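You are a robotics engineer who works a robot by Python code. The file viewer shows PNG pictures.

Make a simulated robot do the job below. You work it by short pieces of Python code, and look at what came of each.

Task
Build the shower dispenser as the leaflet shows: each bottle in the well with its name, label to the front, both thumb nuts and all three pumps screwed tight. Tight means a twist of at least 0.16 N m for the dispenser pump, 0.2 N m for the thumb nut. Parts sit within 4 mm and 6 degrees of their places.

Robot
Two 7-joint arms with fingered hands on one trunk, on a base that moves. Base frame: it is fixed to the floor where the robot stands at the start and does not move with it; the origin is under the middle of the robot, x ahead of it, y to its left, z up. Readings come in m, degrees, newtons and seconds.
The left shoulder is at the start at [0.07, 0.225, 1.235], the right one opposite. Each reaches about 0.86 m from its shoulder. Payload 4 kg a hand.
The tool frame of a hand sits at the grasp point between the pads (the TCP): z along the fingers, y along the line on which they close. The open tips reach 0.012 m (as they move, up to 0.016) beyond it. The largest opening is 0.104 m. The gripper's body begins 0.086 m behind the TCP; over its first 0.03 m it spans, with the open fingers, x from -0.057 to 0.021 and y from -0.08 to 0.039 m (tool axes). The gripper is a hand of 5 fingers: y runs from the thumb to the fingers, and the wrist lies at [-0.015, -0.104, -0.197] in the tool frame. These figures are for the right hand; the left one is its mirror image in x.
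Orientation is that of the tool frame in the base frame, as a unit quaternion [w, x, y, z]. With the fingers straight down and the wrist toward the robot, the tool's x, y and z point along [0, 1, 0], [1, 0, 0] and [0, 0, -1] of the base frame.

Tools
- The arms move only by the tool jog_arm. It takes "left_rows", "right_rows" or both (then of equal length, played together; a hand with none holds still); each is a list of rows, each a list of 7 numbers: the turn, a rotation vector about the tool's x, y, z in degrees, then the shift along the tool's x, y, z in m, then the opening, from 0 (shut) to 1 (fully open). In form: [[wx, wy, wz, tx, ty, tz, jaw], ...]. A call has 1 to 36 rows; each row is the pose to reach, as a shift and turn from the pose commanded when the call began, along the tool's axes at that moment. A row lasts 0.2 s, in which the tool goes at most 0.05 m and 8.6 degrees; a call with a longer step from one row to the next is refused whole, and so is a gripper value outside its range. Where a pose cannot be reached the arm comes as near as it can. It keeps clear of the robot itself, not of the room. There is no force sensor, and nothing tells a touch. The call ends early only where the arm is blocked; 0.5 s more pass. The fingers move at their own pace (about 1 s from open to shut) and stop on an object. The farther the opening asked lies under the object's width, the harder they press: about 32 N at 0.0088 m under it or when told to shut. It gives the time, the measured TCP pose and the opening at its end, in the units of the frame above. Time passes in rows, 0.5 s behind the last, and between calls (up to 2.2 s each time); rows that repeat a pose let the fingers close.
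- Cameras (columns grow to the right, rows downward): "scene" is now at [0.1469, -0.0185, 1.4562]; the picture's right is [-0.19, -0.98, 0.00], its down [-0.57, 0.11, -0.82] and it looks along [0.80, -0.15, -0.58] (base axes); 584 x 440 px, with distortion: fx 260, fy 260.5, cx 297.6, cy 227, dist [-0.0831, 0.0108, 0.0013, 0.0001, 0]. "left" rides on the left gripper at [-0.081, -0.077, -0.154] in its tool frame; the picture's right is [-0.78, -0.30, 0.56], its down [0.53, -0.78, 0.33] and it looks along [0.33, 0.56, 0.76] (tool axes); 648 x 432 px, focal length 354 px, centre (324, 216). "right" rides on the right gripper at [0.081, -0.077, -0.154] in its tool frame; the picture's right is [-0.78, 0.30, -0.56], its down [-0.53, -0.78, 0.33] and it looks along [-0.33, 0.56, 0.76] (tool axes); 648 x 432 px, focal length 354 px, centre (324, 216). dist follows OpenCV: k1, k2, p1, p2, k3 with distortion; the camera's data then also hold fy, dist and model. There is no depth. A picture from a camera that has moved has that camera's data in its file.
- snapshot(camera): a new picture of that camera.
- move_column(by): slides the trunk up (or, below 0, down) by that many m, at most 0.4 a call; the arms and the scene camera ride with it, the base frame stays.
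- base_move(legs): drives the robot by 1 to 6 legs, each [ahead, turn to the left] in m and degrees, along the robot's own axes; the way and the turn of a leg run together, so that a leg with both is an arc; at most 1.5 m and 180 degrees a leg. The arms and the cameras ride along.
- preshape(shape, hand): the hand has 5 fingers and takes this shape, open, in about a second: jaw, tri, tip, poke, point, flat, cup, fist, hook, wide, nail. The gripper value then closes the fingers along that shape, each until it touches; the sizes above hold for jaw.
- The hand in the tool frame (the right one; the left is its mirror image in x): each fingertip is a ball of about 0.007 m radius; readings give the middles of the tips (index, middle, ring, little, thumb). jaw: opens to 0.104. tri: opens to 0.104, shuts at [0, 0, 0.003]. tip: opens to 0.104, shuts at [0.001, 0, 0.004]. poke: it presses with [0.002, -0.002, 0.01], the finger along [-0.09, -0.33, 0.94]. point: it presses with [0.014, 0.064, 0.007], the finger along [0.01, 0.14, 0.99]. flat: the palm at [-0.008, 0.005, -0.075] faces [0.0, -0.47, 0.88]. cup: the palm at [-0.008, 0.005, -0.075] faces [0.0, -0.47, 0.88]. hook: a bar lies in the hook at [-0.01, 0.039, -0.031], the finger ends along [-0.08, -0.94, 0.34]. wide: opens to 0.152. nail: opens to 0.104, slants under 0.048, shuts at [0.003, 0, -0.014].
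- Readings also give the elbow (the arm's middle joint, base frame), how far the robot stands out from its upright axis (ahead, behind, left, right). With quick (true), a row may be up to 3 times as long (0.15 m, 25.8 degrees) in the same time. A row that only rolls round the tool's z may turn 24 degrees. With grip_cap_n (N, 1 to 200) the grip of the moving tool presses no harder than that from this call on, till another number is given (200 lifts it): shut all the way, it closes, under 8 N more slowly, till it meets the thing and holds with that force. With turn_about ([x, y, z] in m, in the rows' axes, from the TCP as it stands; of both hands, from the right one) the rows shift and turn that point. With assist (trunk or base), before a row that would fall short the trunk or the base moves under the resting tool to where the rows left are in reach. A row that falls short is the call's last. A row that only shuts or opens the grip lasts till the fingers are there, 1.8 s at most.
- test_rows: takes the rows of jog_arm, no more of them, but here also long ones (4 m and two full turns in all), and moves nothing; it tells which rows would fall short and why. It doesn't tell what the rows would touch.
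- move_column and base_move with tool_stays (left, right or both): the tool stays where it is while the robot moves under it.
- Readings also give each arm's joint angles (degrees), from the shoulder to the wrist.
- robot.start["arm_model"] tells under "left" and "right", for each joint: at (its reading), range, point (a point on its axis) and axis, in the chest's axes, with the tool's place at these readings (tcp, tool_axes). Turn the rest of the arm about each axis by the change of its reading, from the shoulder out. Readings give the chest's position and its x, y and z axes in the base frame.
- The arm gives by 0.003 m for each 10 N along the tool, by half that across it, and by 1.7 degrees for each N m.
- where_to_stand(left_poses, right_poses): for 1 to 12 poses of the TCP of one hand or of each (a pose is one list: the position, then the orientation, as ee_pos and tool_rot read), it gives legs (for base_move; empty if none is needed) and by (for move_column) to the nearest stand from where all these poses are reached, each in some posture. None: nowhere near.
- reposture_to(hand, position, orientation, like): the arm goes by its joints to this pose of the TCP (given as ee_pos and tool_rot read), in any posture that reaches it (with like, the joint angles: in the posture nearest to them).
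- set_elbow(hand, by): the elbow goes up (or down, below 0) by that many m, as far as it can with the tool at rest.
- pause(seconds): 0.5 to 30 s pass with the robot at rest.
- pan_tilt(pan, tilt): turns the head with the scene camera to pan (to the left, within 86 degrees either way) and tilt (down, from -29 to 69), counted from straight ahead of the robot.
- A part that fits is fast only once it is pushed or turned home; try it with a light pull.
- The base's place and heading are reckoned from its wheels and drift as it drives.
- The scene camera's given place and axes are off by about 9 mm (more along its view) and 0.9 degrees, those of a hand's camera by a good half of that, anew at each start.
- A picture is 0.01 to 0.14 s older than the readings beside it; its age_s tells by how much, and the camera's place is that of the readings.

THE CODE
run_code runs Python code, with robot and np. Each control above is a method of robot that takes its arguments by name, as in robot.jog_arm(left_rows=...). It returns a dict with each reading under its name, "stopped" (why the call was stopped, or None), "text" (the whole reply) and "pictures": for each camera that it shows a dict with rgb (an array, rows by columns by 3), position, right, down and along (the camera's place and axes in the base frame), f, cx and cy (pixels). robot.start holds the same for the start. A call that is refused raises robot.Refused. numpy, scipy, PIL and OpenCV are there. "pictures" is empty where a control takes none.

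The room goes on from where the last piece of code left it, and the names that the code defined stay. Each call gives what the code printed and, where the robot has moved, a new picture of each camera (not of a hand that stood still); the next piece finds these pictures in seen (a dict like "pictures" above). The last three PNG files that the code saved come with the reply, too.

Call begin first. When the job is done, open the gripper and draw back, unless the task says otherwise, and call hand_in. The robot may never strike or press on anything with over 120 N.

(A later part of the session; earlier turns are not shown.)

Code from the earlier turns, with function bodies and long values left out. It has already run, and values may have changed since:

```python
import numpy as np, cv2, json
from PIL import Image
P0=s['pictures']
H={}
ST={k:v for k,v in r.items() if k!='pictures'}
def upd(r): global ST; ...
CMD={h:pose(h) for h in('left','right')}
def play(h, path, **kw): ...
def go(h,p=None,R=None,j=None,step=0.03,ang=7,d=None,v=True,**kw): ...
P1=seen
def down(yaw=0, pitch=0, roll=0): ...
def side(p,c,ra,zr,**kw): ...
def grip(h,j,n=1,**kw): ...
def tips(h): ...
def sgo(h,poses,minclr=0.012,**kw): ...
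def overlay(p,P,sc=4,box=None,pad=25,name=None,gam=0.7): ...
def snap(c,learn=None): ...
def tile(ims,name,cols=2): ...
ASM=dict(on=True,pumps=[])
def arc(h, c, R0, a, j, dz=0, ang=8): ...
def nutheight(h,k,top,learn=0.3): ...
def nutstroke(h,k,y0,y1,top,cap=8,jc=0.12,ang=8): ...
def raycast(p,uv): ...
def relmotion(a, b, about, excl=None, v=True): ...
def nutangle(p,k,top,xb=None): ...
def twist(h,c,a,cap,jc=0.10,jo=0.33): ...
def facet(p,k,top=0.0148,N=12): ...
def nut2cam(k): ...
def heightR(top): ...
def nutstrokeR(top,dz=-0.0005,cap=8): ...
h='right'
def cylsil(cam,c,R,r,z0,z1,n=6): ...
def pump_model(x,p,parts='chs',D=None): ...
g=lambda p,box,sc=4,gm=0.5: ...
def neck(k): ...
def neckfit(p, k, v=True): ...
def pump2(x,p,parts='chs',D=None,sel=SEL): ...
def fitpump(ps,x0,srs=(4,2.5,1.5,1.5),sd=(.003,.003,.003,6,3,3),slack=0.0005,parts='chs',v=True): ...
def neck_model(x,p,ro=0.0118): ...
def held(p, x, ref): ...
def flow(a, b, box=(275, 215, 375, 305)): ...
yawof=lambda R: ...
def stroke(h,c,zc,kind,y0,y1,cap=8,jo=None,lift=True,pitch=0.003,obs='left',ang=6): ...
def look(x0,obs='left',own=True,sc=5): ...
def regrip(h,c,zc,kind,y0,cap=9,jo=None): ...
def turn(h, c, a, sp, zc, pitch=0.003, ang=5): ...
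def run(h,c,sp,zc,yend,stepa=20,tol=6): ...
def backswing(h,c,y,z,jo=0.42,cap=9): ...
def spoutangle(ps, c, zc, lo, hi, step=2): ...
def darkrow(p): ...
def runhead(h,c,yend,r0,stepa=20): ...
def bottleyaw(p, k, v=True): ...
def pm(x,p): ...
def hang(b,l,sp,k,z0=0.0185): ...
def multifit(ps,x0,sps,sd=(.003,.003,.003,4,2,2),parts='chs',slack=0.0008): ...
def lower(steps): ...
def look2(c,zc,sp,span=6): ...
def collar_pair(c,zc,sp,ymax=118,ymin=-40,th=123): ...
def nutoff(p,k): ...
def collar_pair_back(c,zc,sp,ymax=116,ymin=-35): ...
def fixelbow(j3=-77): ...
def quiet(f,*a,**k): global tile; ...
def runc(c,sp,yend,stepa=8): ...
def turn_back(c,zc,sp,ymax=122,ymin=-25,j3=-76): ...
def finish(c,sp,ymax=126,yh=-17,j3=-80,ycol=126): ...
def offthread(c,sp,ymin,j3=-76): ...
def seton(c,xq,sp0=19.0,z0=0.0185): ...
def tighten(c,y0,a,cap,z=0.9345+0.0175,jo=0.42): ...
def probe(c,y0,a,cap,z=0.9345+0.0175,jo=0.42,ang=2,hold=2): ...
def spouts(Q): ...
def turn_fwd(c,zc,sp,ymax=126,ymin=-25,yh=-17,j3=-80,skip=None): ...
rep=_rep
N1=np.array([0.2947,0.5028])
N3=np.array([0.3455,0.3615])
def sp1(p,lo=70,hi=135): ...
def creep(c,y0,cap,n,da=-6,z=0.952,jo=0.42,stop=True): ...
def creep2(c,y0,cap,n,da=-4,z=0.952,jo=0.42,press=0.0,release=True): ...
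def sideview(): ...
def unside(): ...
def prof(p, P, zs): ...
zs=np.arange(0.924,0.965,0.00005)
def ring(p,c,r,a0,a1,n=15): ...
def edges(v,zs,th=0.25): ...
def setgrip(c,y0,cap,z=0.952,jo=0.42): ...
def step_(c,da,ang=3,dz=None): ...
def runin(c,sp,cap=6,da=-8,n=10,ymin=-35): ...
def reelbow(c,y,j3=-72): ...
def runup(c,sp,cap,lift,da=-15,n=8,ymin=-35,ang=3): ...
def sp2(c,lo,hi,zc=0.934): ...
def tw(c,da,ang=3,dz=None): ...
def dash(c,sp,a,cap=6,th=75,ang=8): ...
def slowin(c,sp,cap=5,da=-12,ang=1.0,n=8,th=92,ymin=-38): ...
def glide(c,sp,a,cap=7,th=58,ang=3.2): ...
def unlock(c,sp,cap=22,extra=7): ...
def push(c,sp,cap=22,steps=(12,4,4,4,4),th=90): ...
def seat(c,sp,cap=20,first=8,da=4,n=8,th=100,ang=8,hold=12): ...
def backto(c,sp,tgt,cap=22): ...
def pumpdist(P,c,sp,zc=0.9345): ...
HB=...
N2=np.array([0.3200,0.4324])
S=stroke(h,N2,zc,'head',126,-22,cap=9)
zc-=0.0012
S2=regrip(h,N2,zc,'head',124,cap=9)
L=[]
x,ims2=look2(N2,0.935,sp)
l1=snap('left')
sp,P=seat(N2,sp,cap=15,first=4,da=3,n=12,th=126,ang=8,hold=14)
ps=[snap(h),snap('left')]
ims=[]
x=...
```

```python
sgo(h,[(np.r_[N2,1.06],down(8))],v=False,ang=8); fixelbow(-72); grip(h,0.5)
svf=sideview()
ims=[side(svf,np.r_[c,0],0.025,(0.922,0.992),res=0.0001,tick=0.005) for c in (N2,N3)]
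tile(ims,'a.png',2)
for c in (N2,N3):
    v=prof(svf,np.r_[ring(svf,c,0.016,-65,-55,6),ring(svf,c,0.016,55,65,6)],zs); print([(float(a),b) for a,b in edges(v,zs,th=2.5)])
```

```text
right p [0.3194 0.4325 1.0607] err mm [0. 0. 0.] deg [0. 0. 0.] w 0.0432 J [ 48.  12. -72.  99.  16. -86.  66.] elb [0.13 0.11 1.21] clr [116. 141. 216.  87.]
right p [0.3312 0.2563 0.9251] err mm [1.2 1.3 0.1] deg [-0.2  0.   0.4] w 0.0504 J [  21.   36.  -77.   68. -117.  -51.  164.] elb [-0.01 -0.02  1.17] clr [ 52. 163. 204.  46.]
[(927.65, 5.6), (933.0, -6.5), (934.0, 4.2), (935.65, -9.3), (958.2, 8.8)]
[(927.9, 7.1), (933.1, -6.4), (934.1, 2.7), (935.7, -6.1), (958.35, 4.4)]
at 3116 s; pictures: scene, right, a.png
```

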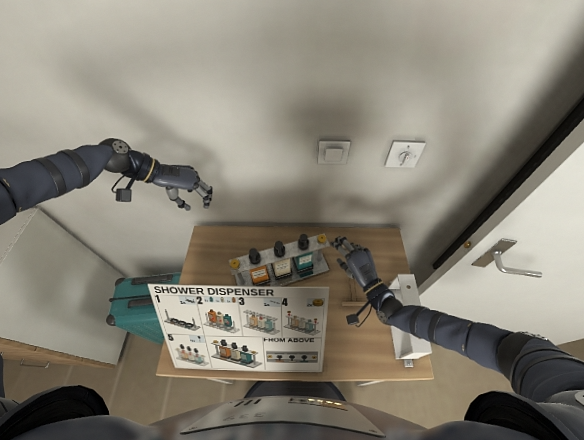

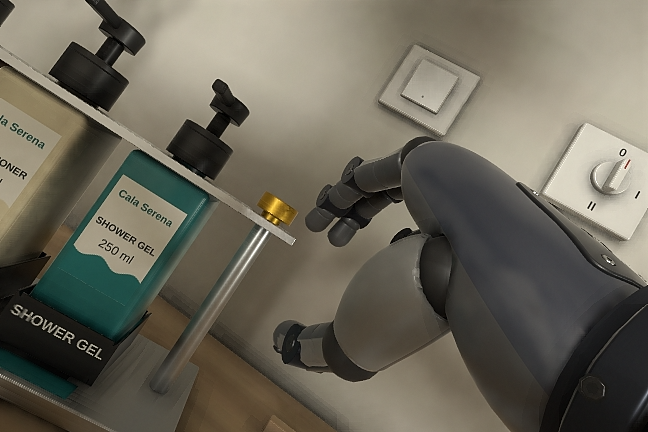

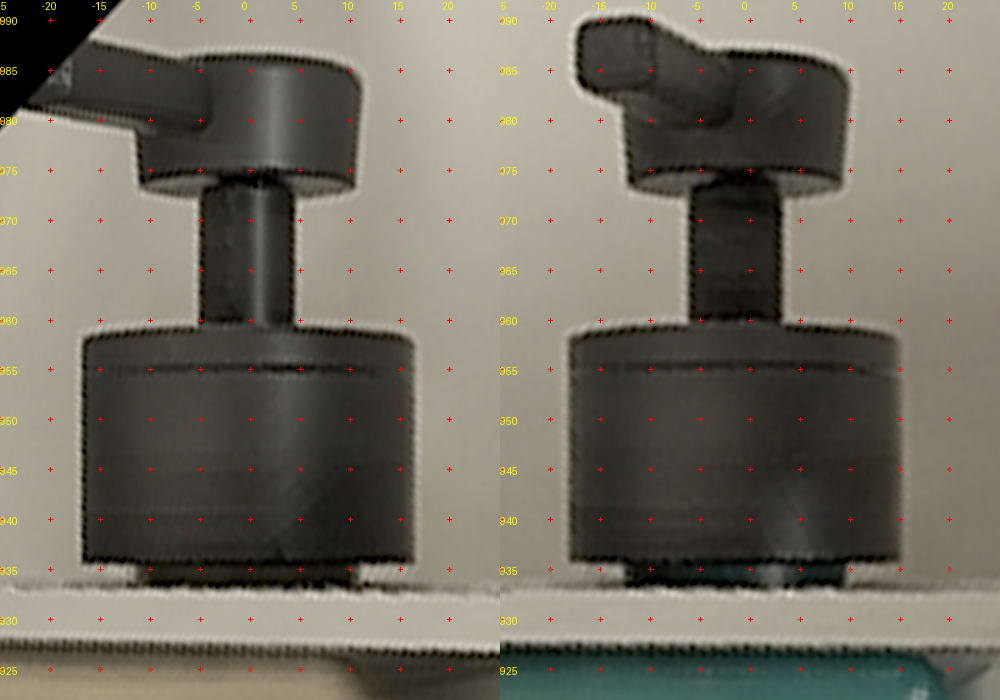

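```python
unside(); ASM['pumps']=[1,0]
sgo('left',[([0.385,0.63,1.08],down(-75,5))],v=False)
# clearance of the hand to the middle pump while working on the teal one
for z in (0.952,0.984):
    out=[]
    for y in range(-40,131,10):
        P=np.r_[N3,z]+HB[:,:3]@down(y).T; d=pumpdist(P,N2,190)-HB[:,3]; out.append((y,int(d.min()*1000)))
    print(z,out)
ASM['pumps']=[]
sgo(h,[(np.r_[N3,1.04],down(10))],v=False,ang=8); fixelbow(-74)
grip(h,0.42); sgo(h,[(np.r_[N3,1.012],down(56))],v=False,ang=8); snap(h,learn=0.3)
sgo(h,[(np.r_[N3,0.952],down(56))],step=0.012,v=False,minclr=0.008); rep(h)
b=snap(h); l=snap('left'); tile([g(b,(170,130,430,370),2),g(l,(340,0,500,150),3.2)],'a.png',2)
```

```text
0.952 [(-40, 26), (-30, 31), (-20, 36), (-10, 41), (0, 47), (10, 52), (20, 48), (30, 43), (40, 37), (50, 32), (60, 27), (70, 19), (80, 12), (90, 7), (100, 5), (110, 6), (120, 3), (130, 5)]
0.984 [(-40, 32), (-30, 36), (-20, 41), (-10, 46), (0, 51), (10, 55), (20, 52), (30, 47), (40, 42), (50, 37), (60, 32), (70, 29), (80, 26), (90, 23), (100, 22), (110, 23), (120, 24), (130, 24)]
right p [0.3467 0.3634 1.0401] err mm [0. 0. 0.] deg [0. 0. 0.] w 0.0504 J [ 51.  24. -75. 100.  22. -75.  64.] elb [0.13 0.04 1.23] clr [138. 109. 169. 105.]
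right p [0.3459 0.3596 0.9519] err mm [ 0.4 -1.9 -0.1] deg [ 0.  -0.2  0.3] w 0.0441 J [ 55.  28. -88.  82.  58. -35.   4.] elb [0.13 0.02 1.25] clr [ 60. 113. 153.  30.]
at 3129 s; pictures: scene, right, left, a.png
```

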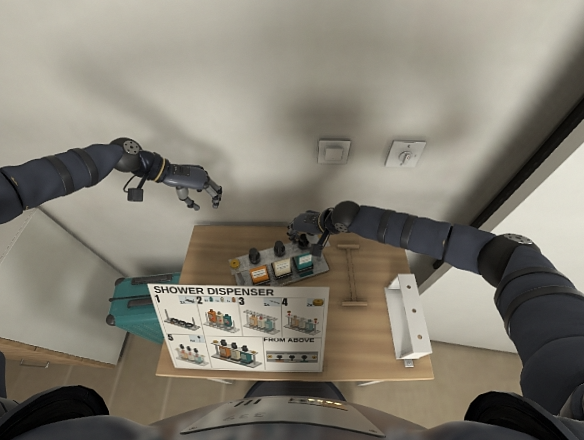

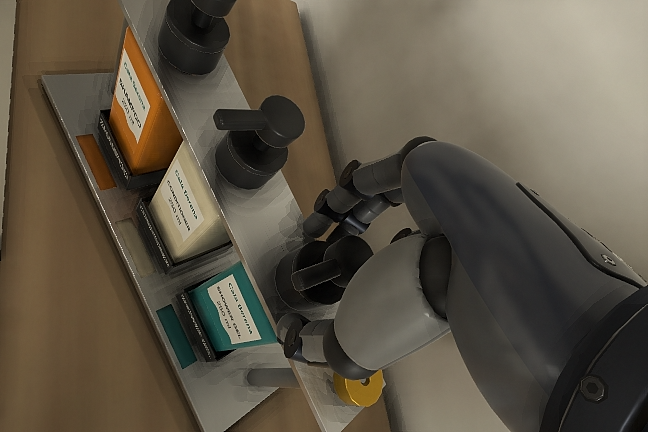

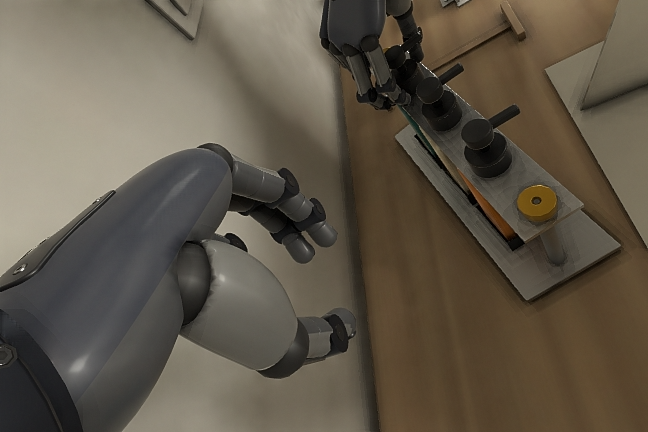

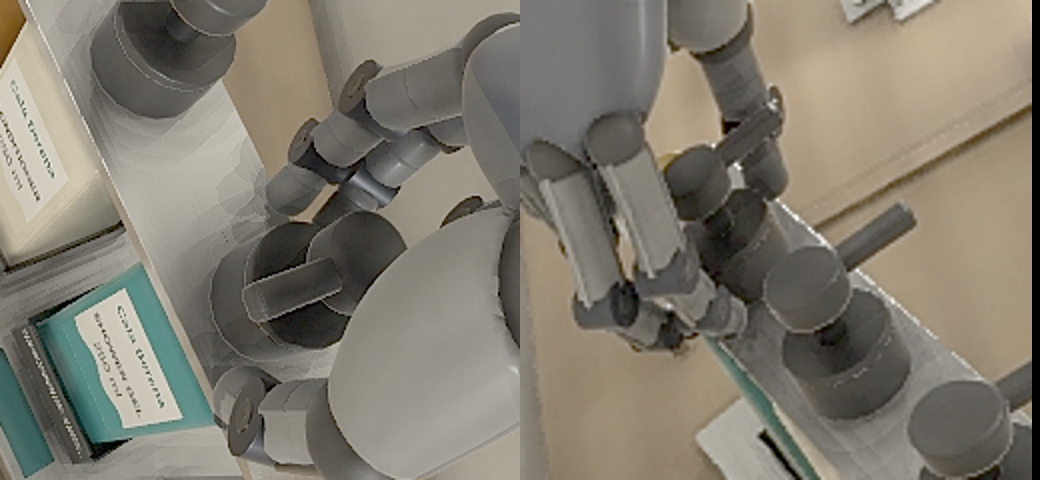

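```python
def unlock2(c,sp,y0,cap=22,steps=(14,5,4,4),extra=0):
    setgrip(c,y0,cap); S=[]; tot=0
    for da in steps:
        tw(c,da); tot+=da; s,sc,ps=sp2(c,sp,sp+tot+5); S.append((tot,s,sc))
        if s-sp>9: break
    if extra and s-sp>9:
        tw(c,extra); s,sc,ps=sp2(c,s-2,s+extra+4); S.append((s,sc))
    grip(h,0.42,n=3); go(h,d=[0,0,0.06],step=0.012,v=False)
    s,sc,ps=sp2(c,s-8,s+8); print('back',S,'rest',s,sc); return s,ps
sp,ps=unlock2(N3,192.5,58)
tile([g(ps[0],(170,130,430,370),2),g(ps[1],(340,0,500,150),3.2)],'a.png',2); rep(h)
```

```text
back [(14, 197.3, 88), (19, 215.0, 102)] rest 215.8 115
right p [0.345  0.3608 1.011 ] err mm [-0.4 -0.4 -1.2] deg [ 0.3 -0.3 -0.2] w 0.0437 J [ 63.  29. -88.  82.  86. -42. -31.] elb [0.15 0.02 1.29] clr [113. 111. 136.  73.]
at 3139 s; pictures: scene, right, a.png
```

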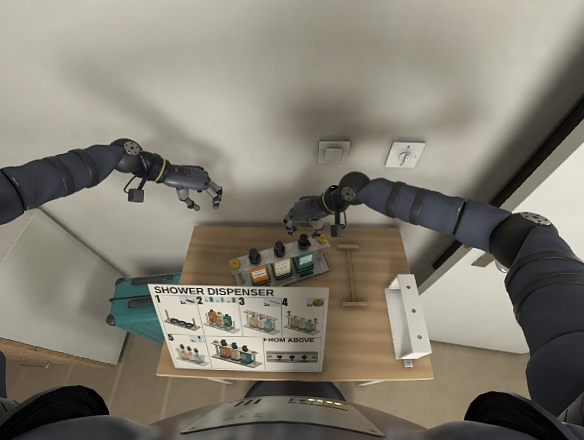

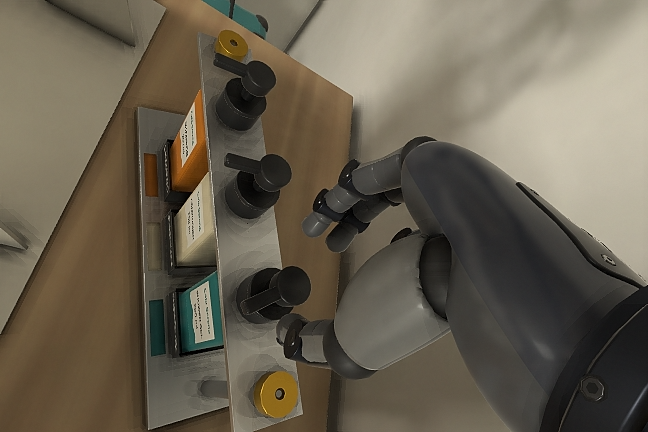

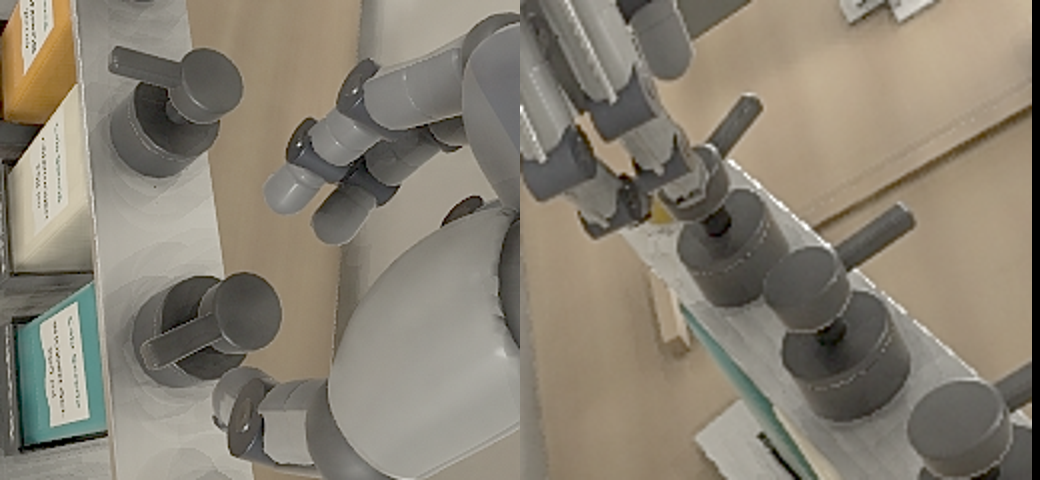

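```python
def headrun(c,sp,cap=3,y0=118,da=-12,ang=2,ymin=-40,zc=0.9342,maxslip=18):
    c=np.array(c[:2]); z=zc+0.0494; grip(h,0.36); yc=yawof(CMD[h][1])
    pc=lambda y,zz: np.r_[c-0.0005*np.array([np.cos(np.radians(y)),np.sin(np.radians(y))]),zz]
    n=max(1,int(np.ceil(abs(y0-yc)/60)))
    sgo(h,[(pc(yc+(y0-yc)*i/n,zc+0.075),down(yc+(y0-yc)*i/n)) for i in range(1,n+1)],ang=8,v=False,minclr=0.008); snap(h,learn=0.3)
    sgo(h,[(pc(y0,z),down(y0))],step=0.012,v=False,minclr=0.008)
    grip(h,0.05,n=7,grip_cap_n=cap); s0,sc,ps=sp2(c,sp-5,sp+5); s=s0; S=[(0,s0,sc)]; tot=0; print('w',ST[h+'_width'])
    while yawof(CMD[h][1])+da>=ymin:
        tw(c,da,ang=ang); tot-=da; s,sc,ps=sp2(c,s+da-2,s+1); S.append((tot,s,sc))
        if tot-(s0-s)>maxslip: break
    grip(h,0.36,n=4); s,sc,pe=sp2(c,s-4,s+4); m=relmotion(ps[0],pe[0],CMD[h][0],v=False)
    print('head',S,'rest',s,'spring',m[:3].round(2),'%.2f'%m[5]); return s,ps+pe
sp,P=headrun(N3,sp)
tile([g(P[0],(170,130,430,370),2),g(P[2],(170,130,430,370),2),g(P[3],(340,0,500,150),3.2)],'a.png',3); rep(h)
```

```text
w 0.0159
head [(0, 214.9, 75), (12, 209.8, 85), (24, 196.3, 82), (36, 189.8, 99), (48, 188.2, 92)] rest 191.2 spring [-0.79  0.12 -0.27] -0.50
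right p [0.3435 0.3611 0.9817] err mm [-1.8  0.  -1.5] deg [-0.   0.1 -0. ] w 0.0354 J [ 62.  28. -92.  81.  80. -36. -20.] elb [0.15 0.02 1.29] clr [ 86. 114. 138.  48.]
at 3153 s; pictures: scene, right, a.png
```

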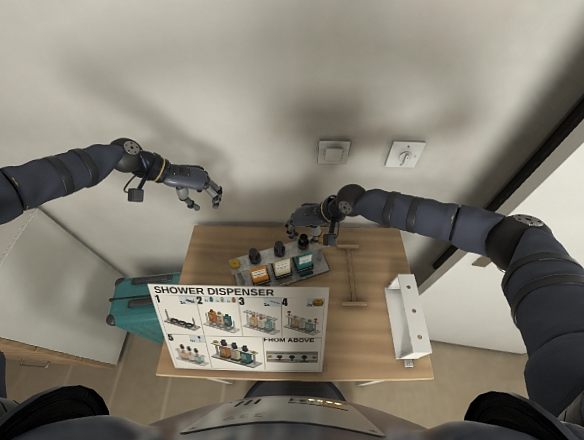

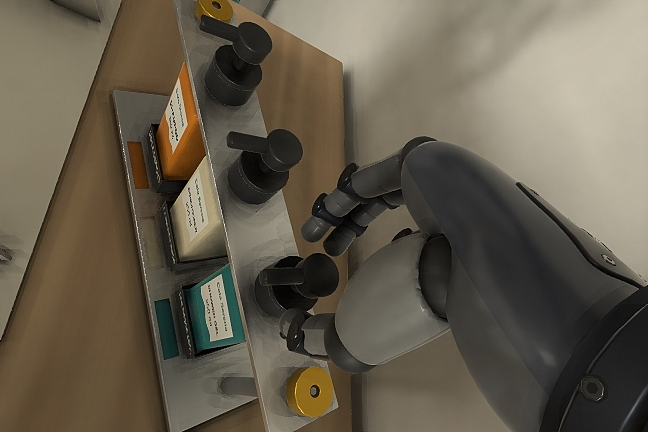

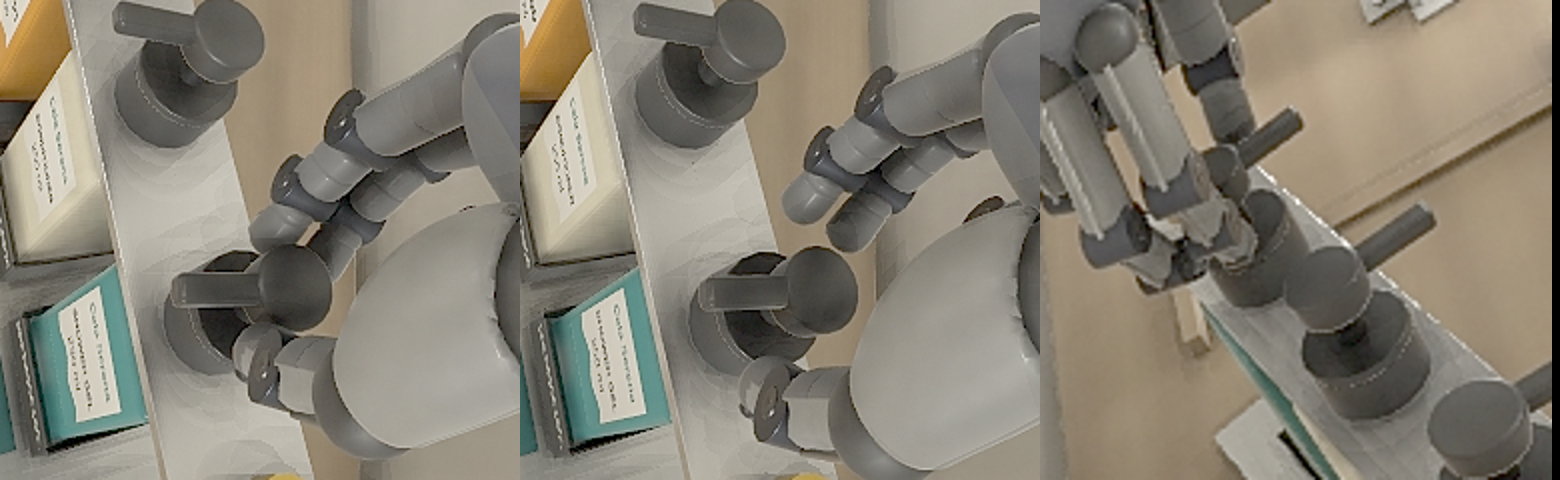

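```python
def headsteps(c,sp,cap,y0,steps,ang=2,zc=0.9342,dz=0):
    c=np.array(c[:2]); z=zc+0.0494; grip(h,0.36); yc=yawof(CMD[h][1])
    pc=lambda y,zz: np.r_[c-0.0005*np.array([np.cos(np.radians(y)),np.sin(np.radians(y))]),zz]
    m=max(1,int(np.ceil(abs(y0-yc)/8)))
    play(h,[(pc(yc+(y0-yc)*i/m,z),down(yc+(y0-yc)*i/m),0.36) for i in range(1,m+1)]+[(pc(y0,z),down(y0),0.36)]*2)
    grip(h,0.05,n=7,grip_cap_n=cap)
    if dz: go(h,d=[0,0,dz],step=0.001,v=False)
    s0,sc,ps=sp2(c,sp-5,sp+5); s=s0; S=[(0,s0,sc)]; tot=0
    for da in steps:
        tw(c,da,ang=ang); tot+=da; s,sc,ps=sp2(c,min(s,s0+tot)-2,max(s,s0+tot)+2); S.append((tot,s,sc))
        if abs(tot-(s-s0))>20: break
    grip(h,0.05,n=3); pl=snap(h)
    grip(h,0.36,n=4); s,sc,pe=sp2(c,s-4,s+4); m=relmotion(pl,pe[0],CMD[h][0],v=False)
    print('head',S,'rest',s,'spring',m[:3].round(2),'%.2f'%m[5]); return s,ps+pe
sp,P=headsteps(N3,sp,3,80,(7,7,7))
tile([g(P[0],(170,130,430,370),2),g(P[2],(170,130,430,370),2),g(P[3],(340,0,500,150),3.2)],'a.png',3); rep(h)
```

```text
head [(0, 191.1, 102), (7, 194.8, 100), (14, 194.4, 95), (21, 193.6, 91)] rest 192.6 spring [-0.03  0.04  0.3 ] 0.08
right p [0.3454 0.3608 0.9834] err mm [-0.2 -0.2 -0.4] deg [ 0.   0.2 -0.3] w 0.0358 J [ 61.  21. -86.  65. 104. -56. -71.] elb [0.16 0.06 1.28] clr [125.  86. 157.  43.]
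at 3162 s; pictures: scene, right, a.png
```

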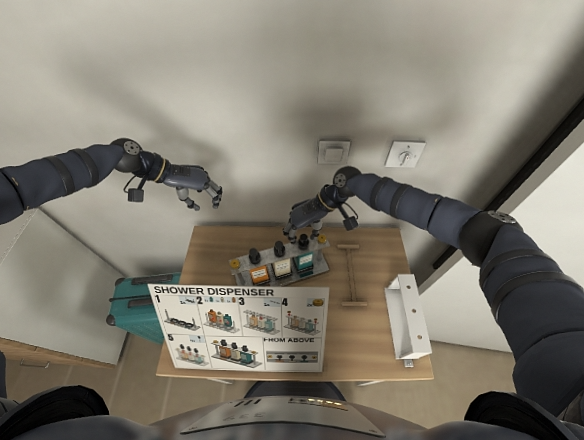

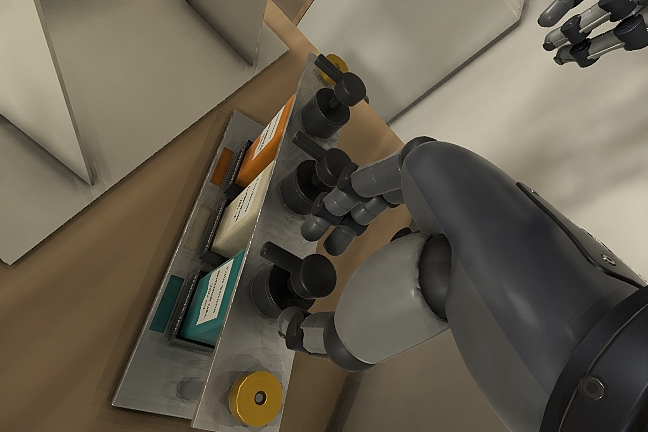

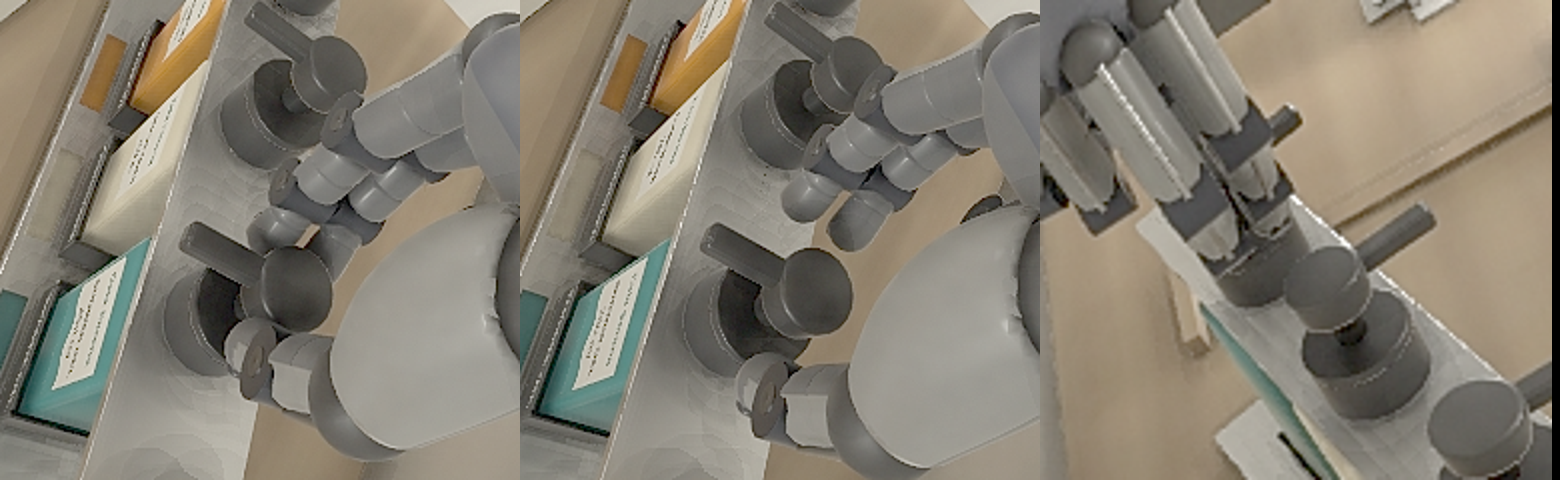

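```python
def tocollar(c,y,z=0.952):
    grip(h,0.42,n=2); go(h,p=np.r_[c[:2],1.012],step=0.012,v=False)
    sgo(h,[(np.r_[c[:2],1.012],down(y))],v=False,ang=8); snap(h,learn=0.3)
    sgo(h,[(np.r_[c[:2],z],down(y))],step=0.012,v=False,minclr=0.008)
def push2(c,sp,y0,cap=32,steps=(12,5,5,4),z=0.952,ang=3):
    setgrip(c,y0,cap,z=z); S=[]; tot=0; s=sp
    for da in steps:
        tw(c,-da,ang=ang); tot+=da; s,sc,ps=sp2(c,sp-tot-4,s+1); S.append((tot,s,sc))
    grip(h,0.05,n=3); pl=snap(h); tp=tips(h)[[0,1,4],:2].ravel()*1000
    grip(h,0.42,n=5); s,sc,pe=sp2(c,s-4,s+4); m=relmotion(pl,pe[0],CMD[h][0],v=False)
    print('fwd',S,'rest',s,'spring',m[:3].round(2),'%.2f'%m[5],'tips',tp); return s,[pl]+pe
tocollar(N3,80,z=0.950)
sp,P=push2(N3,sp,80,z=0.950)
tile([g(P[0],(170,130,430,370),2),g(P[1],(170,130,430,370),2),g(P[2],(340,0,500,150),3.2)],'a.png',3); rep(h)
```

```text
fwd [(12, 192.2, 81), (17, 189.4, 92), (22, 189.5, 89), (26, 189.7, 105)] rest 190.5 spring [-4.93  3.34 -0.16] -0.38 tips [ 18.1  17.7  -8.   10.    3.8 -19. ]
right p [0.3442 0.36   0.9505] err mm [-1.1 -1.3  0.7] deg [ 0.  -0.1  0.1] w 0.0438 J [ 57.  28. -92.  83.  54. -33.  12.] elb [0.14 0.02 1.26] clr [ 58. 115. 149.  30.]
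at 3179 s; pictures: scene, right, a.png
```

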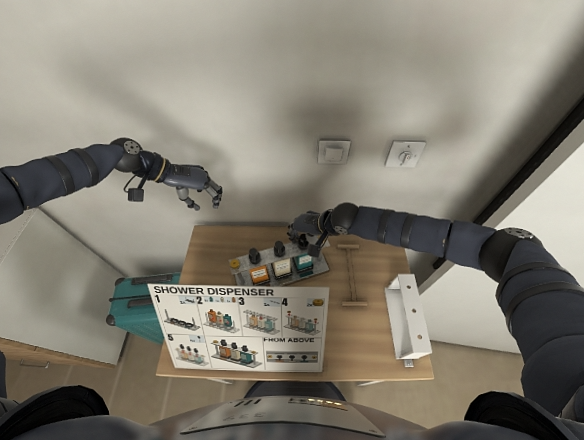

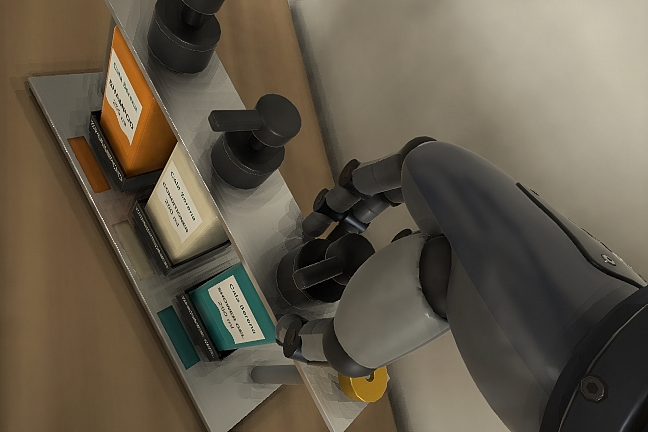

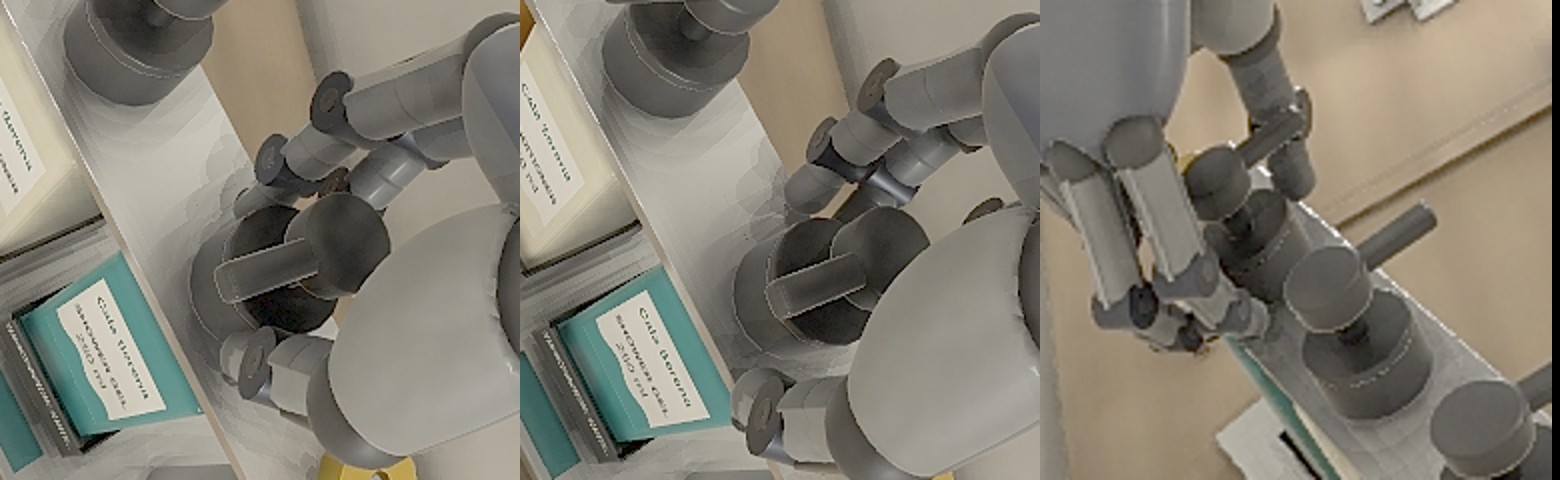

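```python
sp,P=push2(N3,sp,80,cap=20,steps=(10,7),z=0.952)
tile([g(P[0],(170,130,430,370),2),g(P[1],(170,130,430,370),2),g(P[2],(340,0,500,150),3.2)],'a.png',3); rep(h)
```

```text
fwd [(10, 191.3, 85), (17, 189.2, 93)] rest 188.5 spring [ 0.33 -0.05  0.57] -0.74 tips [ 10.   18.2  -9.5  19.9  -3.3 -20.2]
right p [0.3445 0.3601 0.9516] err mm [-0.9 -1.1 -0.3] deg [ 0.2  0.  -0. ] w 0.0436 J [ 63.  27. -99.  79.  72. -28.  -6.] elb [0.15 0.03 1.29] clr [ 61. 115. 142.  29.]
at 3189 s; pictures: scene, right, a.png
```

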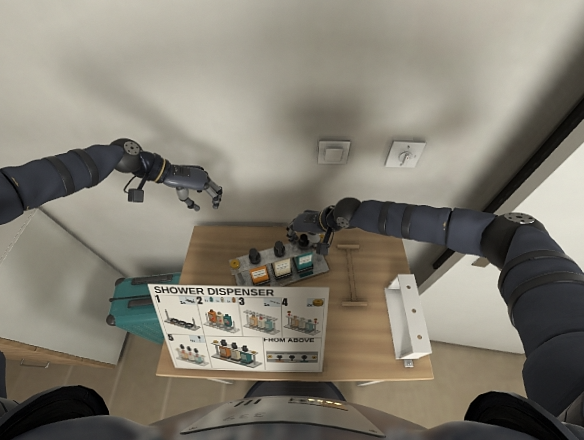

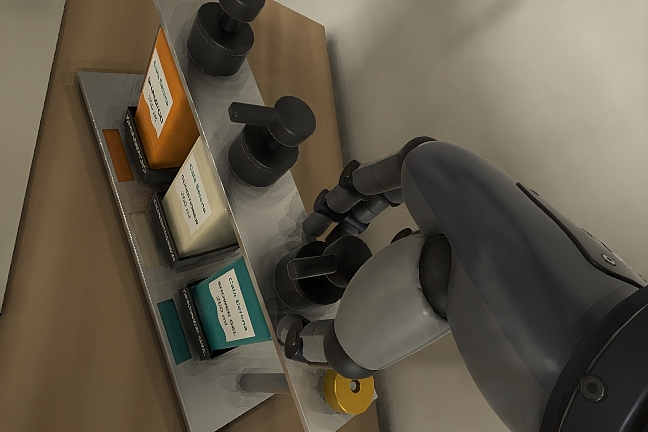

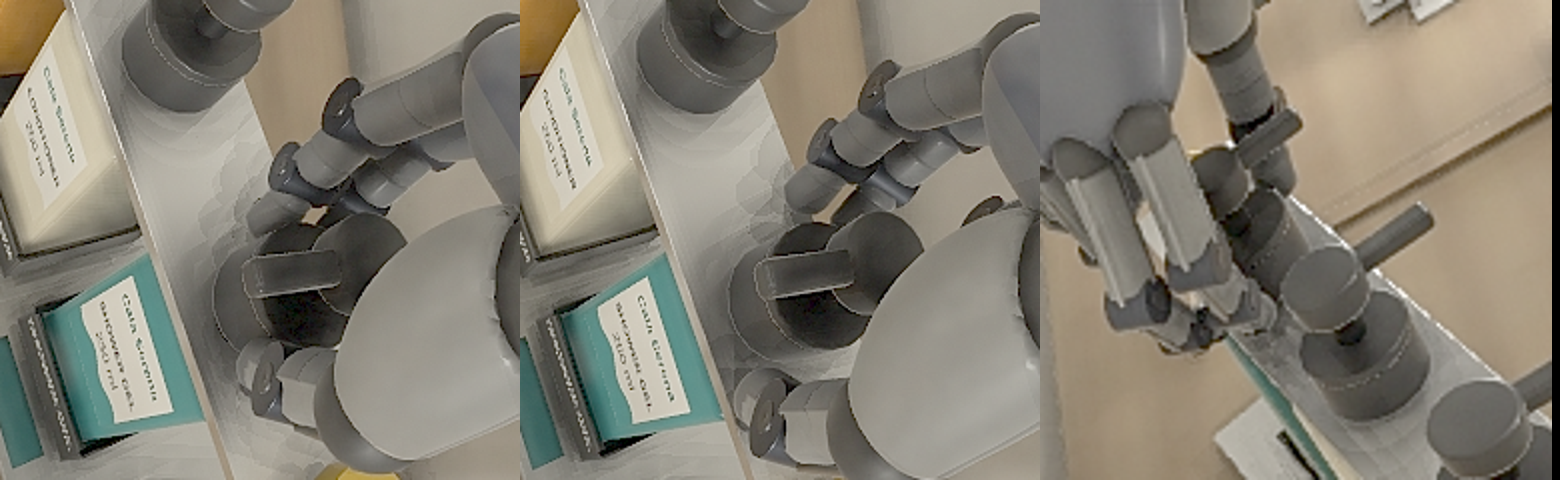

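```python
grip(h,0.42,n=2); go(h,d=[0,0,0.08],step=0.012,v=False)
sgo('left',[([0.385,0.655,1.08],down(-75,5))],v=False)
sgo(h,[(np.r_[N2,1.035],down(10))],v=False,ang=8); fixelbow(-76)
sgo(h,[(np.r_[N2,1.02],down(45))],v=False,ang=8)
tocollar(N2,80)
spm,P=push2(N2,190.2,80,cap=20,steps=(10,7))
grip(h,0.42,n=2); go(h,d=[0,0,0.08],step=0.012,v=False)
sgo('left',[([0.36,0.70,1.08],down(-75,5))],v=False)
sgo(h,[(np.r_[N1,1.035],down(10))],v=False,ang=8); fixelbow(-78)
sgo(h,[(np.r_[N1,1.02],down(45))],v=False,ang=8)
tocollar(N1,84)
spo,P2=push2(N1,191.2,84,cap=20,steps=(10,7))
grip(h,0.42,n=2); go(h,d=[0,0,0.08],step=0.012,v=False); rep(h)
tile([g(p,(170,130,430,370),2) for p in (P[0],P[1],P2[0],P2[1])],'a.png',2)
```

```text
right p [0.3198 0.4322 1.0346] err mm [0. 0. 0.] deg [0. 0. 0.] w 0.0436 J [ 51.  14. -79.  97.  18. -80.  70.] elb [0.14 0.1  1.23] clr [109. 140. 203. 101.]
fwd [(10, 192.0, 88), (17, 190.6, 97)] rest 192.0 spring [ 0.21  0.22 -0.28] -0.59 tips [  8.9  17.9  -9.6  17.6  -2.2 -21.4]
right p [0.2962 0.5016 1.0349] err mm [ 1.5 -1.2 -0.1] deg [ 0.4  0.2 -0.4] w 0.043 J [ 50.   3. -81.  91.  15. -84.  74.] elb [0.14 0.16 1.22] clr [ 85. 165. 254.  99.]
fwd [(10, 191.9, 90), (17, 192.2, 88)] rest 192.2 spring [ 0.49 -0.47  0.73] -0.82 tips [ 10.1  16.7 -10.1  19.7  -2.5 -20.1]
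right p [0.294  0.5017 1.0322] err mm [-0.6 -0.8  0.3] deg [ 0.3  0.2 -0.2] w 0.0438 J [ 64.  13. -92.  86.  57. -45.  13.] elb [0.18 0.1  1.28] clr [105. 164. 188.  97.]
at 3233 s; pictures: scene, right, left, a.png
```

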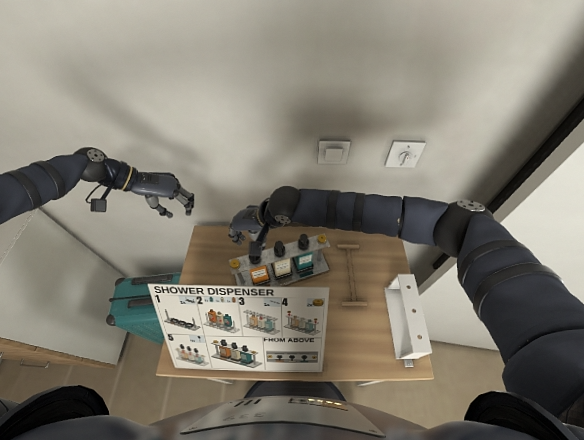

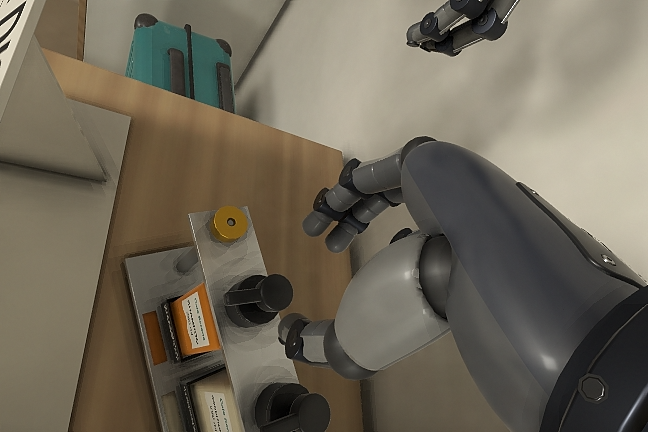

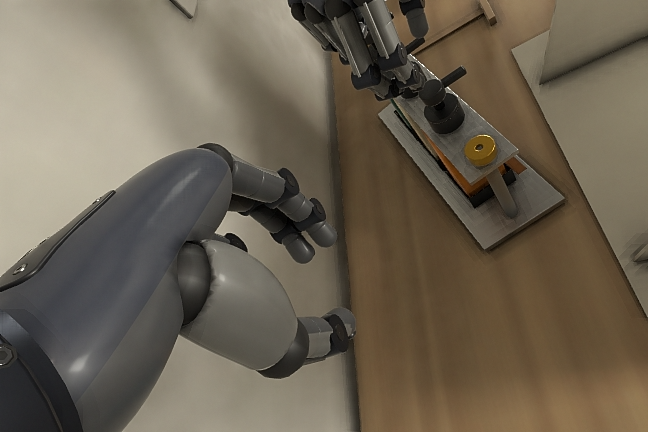

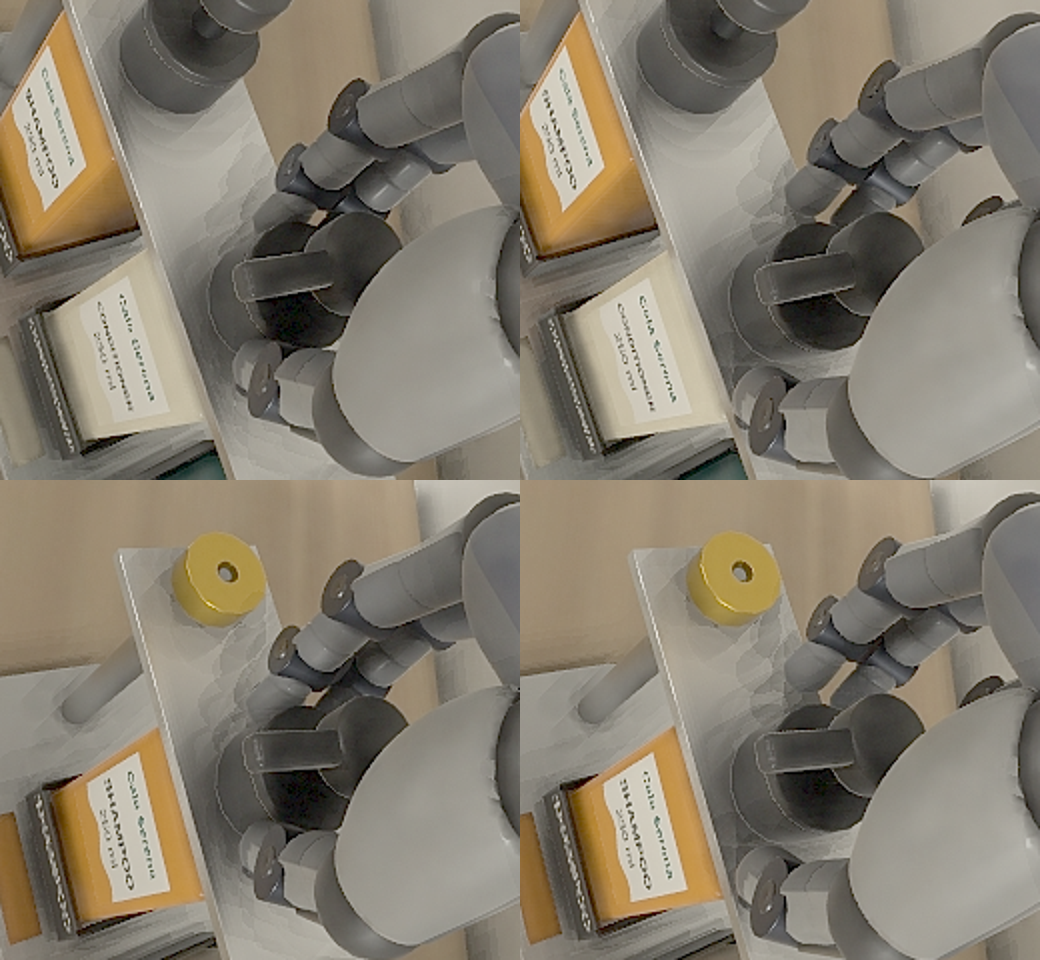

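```python
ASM['pumps']=[1,0,-1]
sgo(h,[(np.r_[N1,1.10],down(30)),([0.31,0.36,1.15],down(5,15))],v=False,ang=7)
sgo('left',[([0.33,0.72,1.16],down(-60,15))],v=False)
rep(h); rep('left')
r=upd(robot.pan_tilt(pan=-50,tilt=45)); d1=snap('scene')
r=upd(robot.pan_tilt(pan=-65,tilt=62)); d2=snap('scene')
print(type(P0),P0.keys() if isinstance(P0,dict) else len(P0),type(P1),type(H))
a=Image.fromarray(d1['rgb']).resize((876,660)); b_=Image.fromarray(d2['rgb']).resize((876,660)); tile([a,b_],'a.png',2)
tile([Image.fromarray(P0[k]['rgb']) for k in ('scene','right')]+[Image.fromarray(P1[k]['rgb']) for k in ('scene','right') if k in P1],'b.png',2)
```

```text
right p [0.3081 0.3583 1.1518] err mm [-1.9 -1.7  1.8] deg [ 0.3  0.2 -0. ] w 0.0438 J [ 60.  28. -82. 123.  12. -92.  82.] elb [0.15 0.02 1.28] clr [134. 153. 143. 180.]
left p [0.3276 0.718  1.162 ] err mm [-2.4 -2.   2. ] deg [ 0.3 -0.2 -0.3] w 0.0355 J [  82.   76. -100.   93.  139.  -43.  -73.] elb [-0.02  0.92  1.42] clr [169. 141. 772. 257.]
<class 'dict'> dict_keys(['scene', 'right', 'left']) <class 'dict'> <class 'dict'>
at 3241 s; pictures: scene, right, left, a.png, b.png
```

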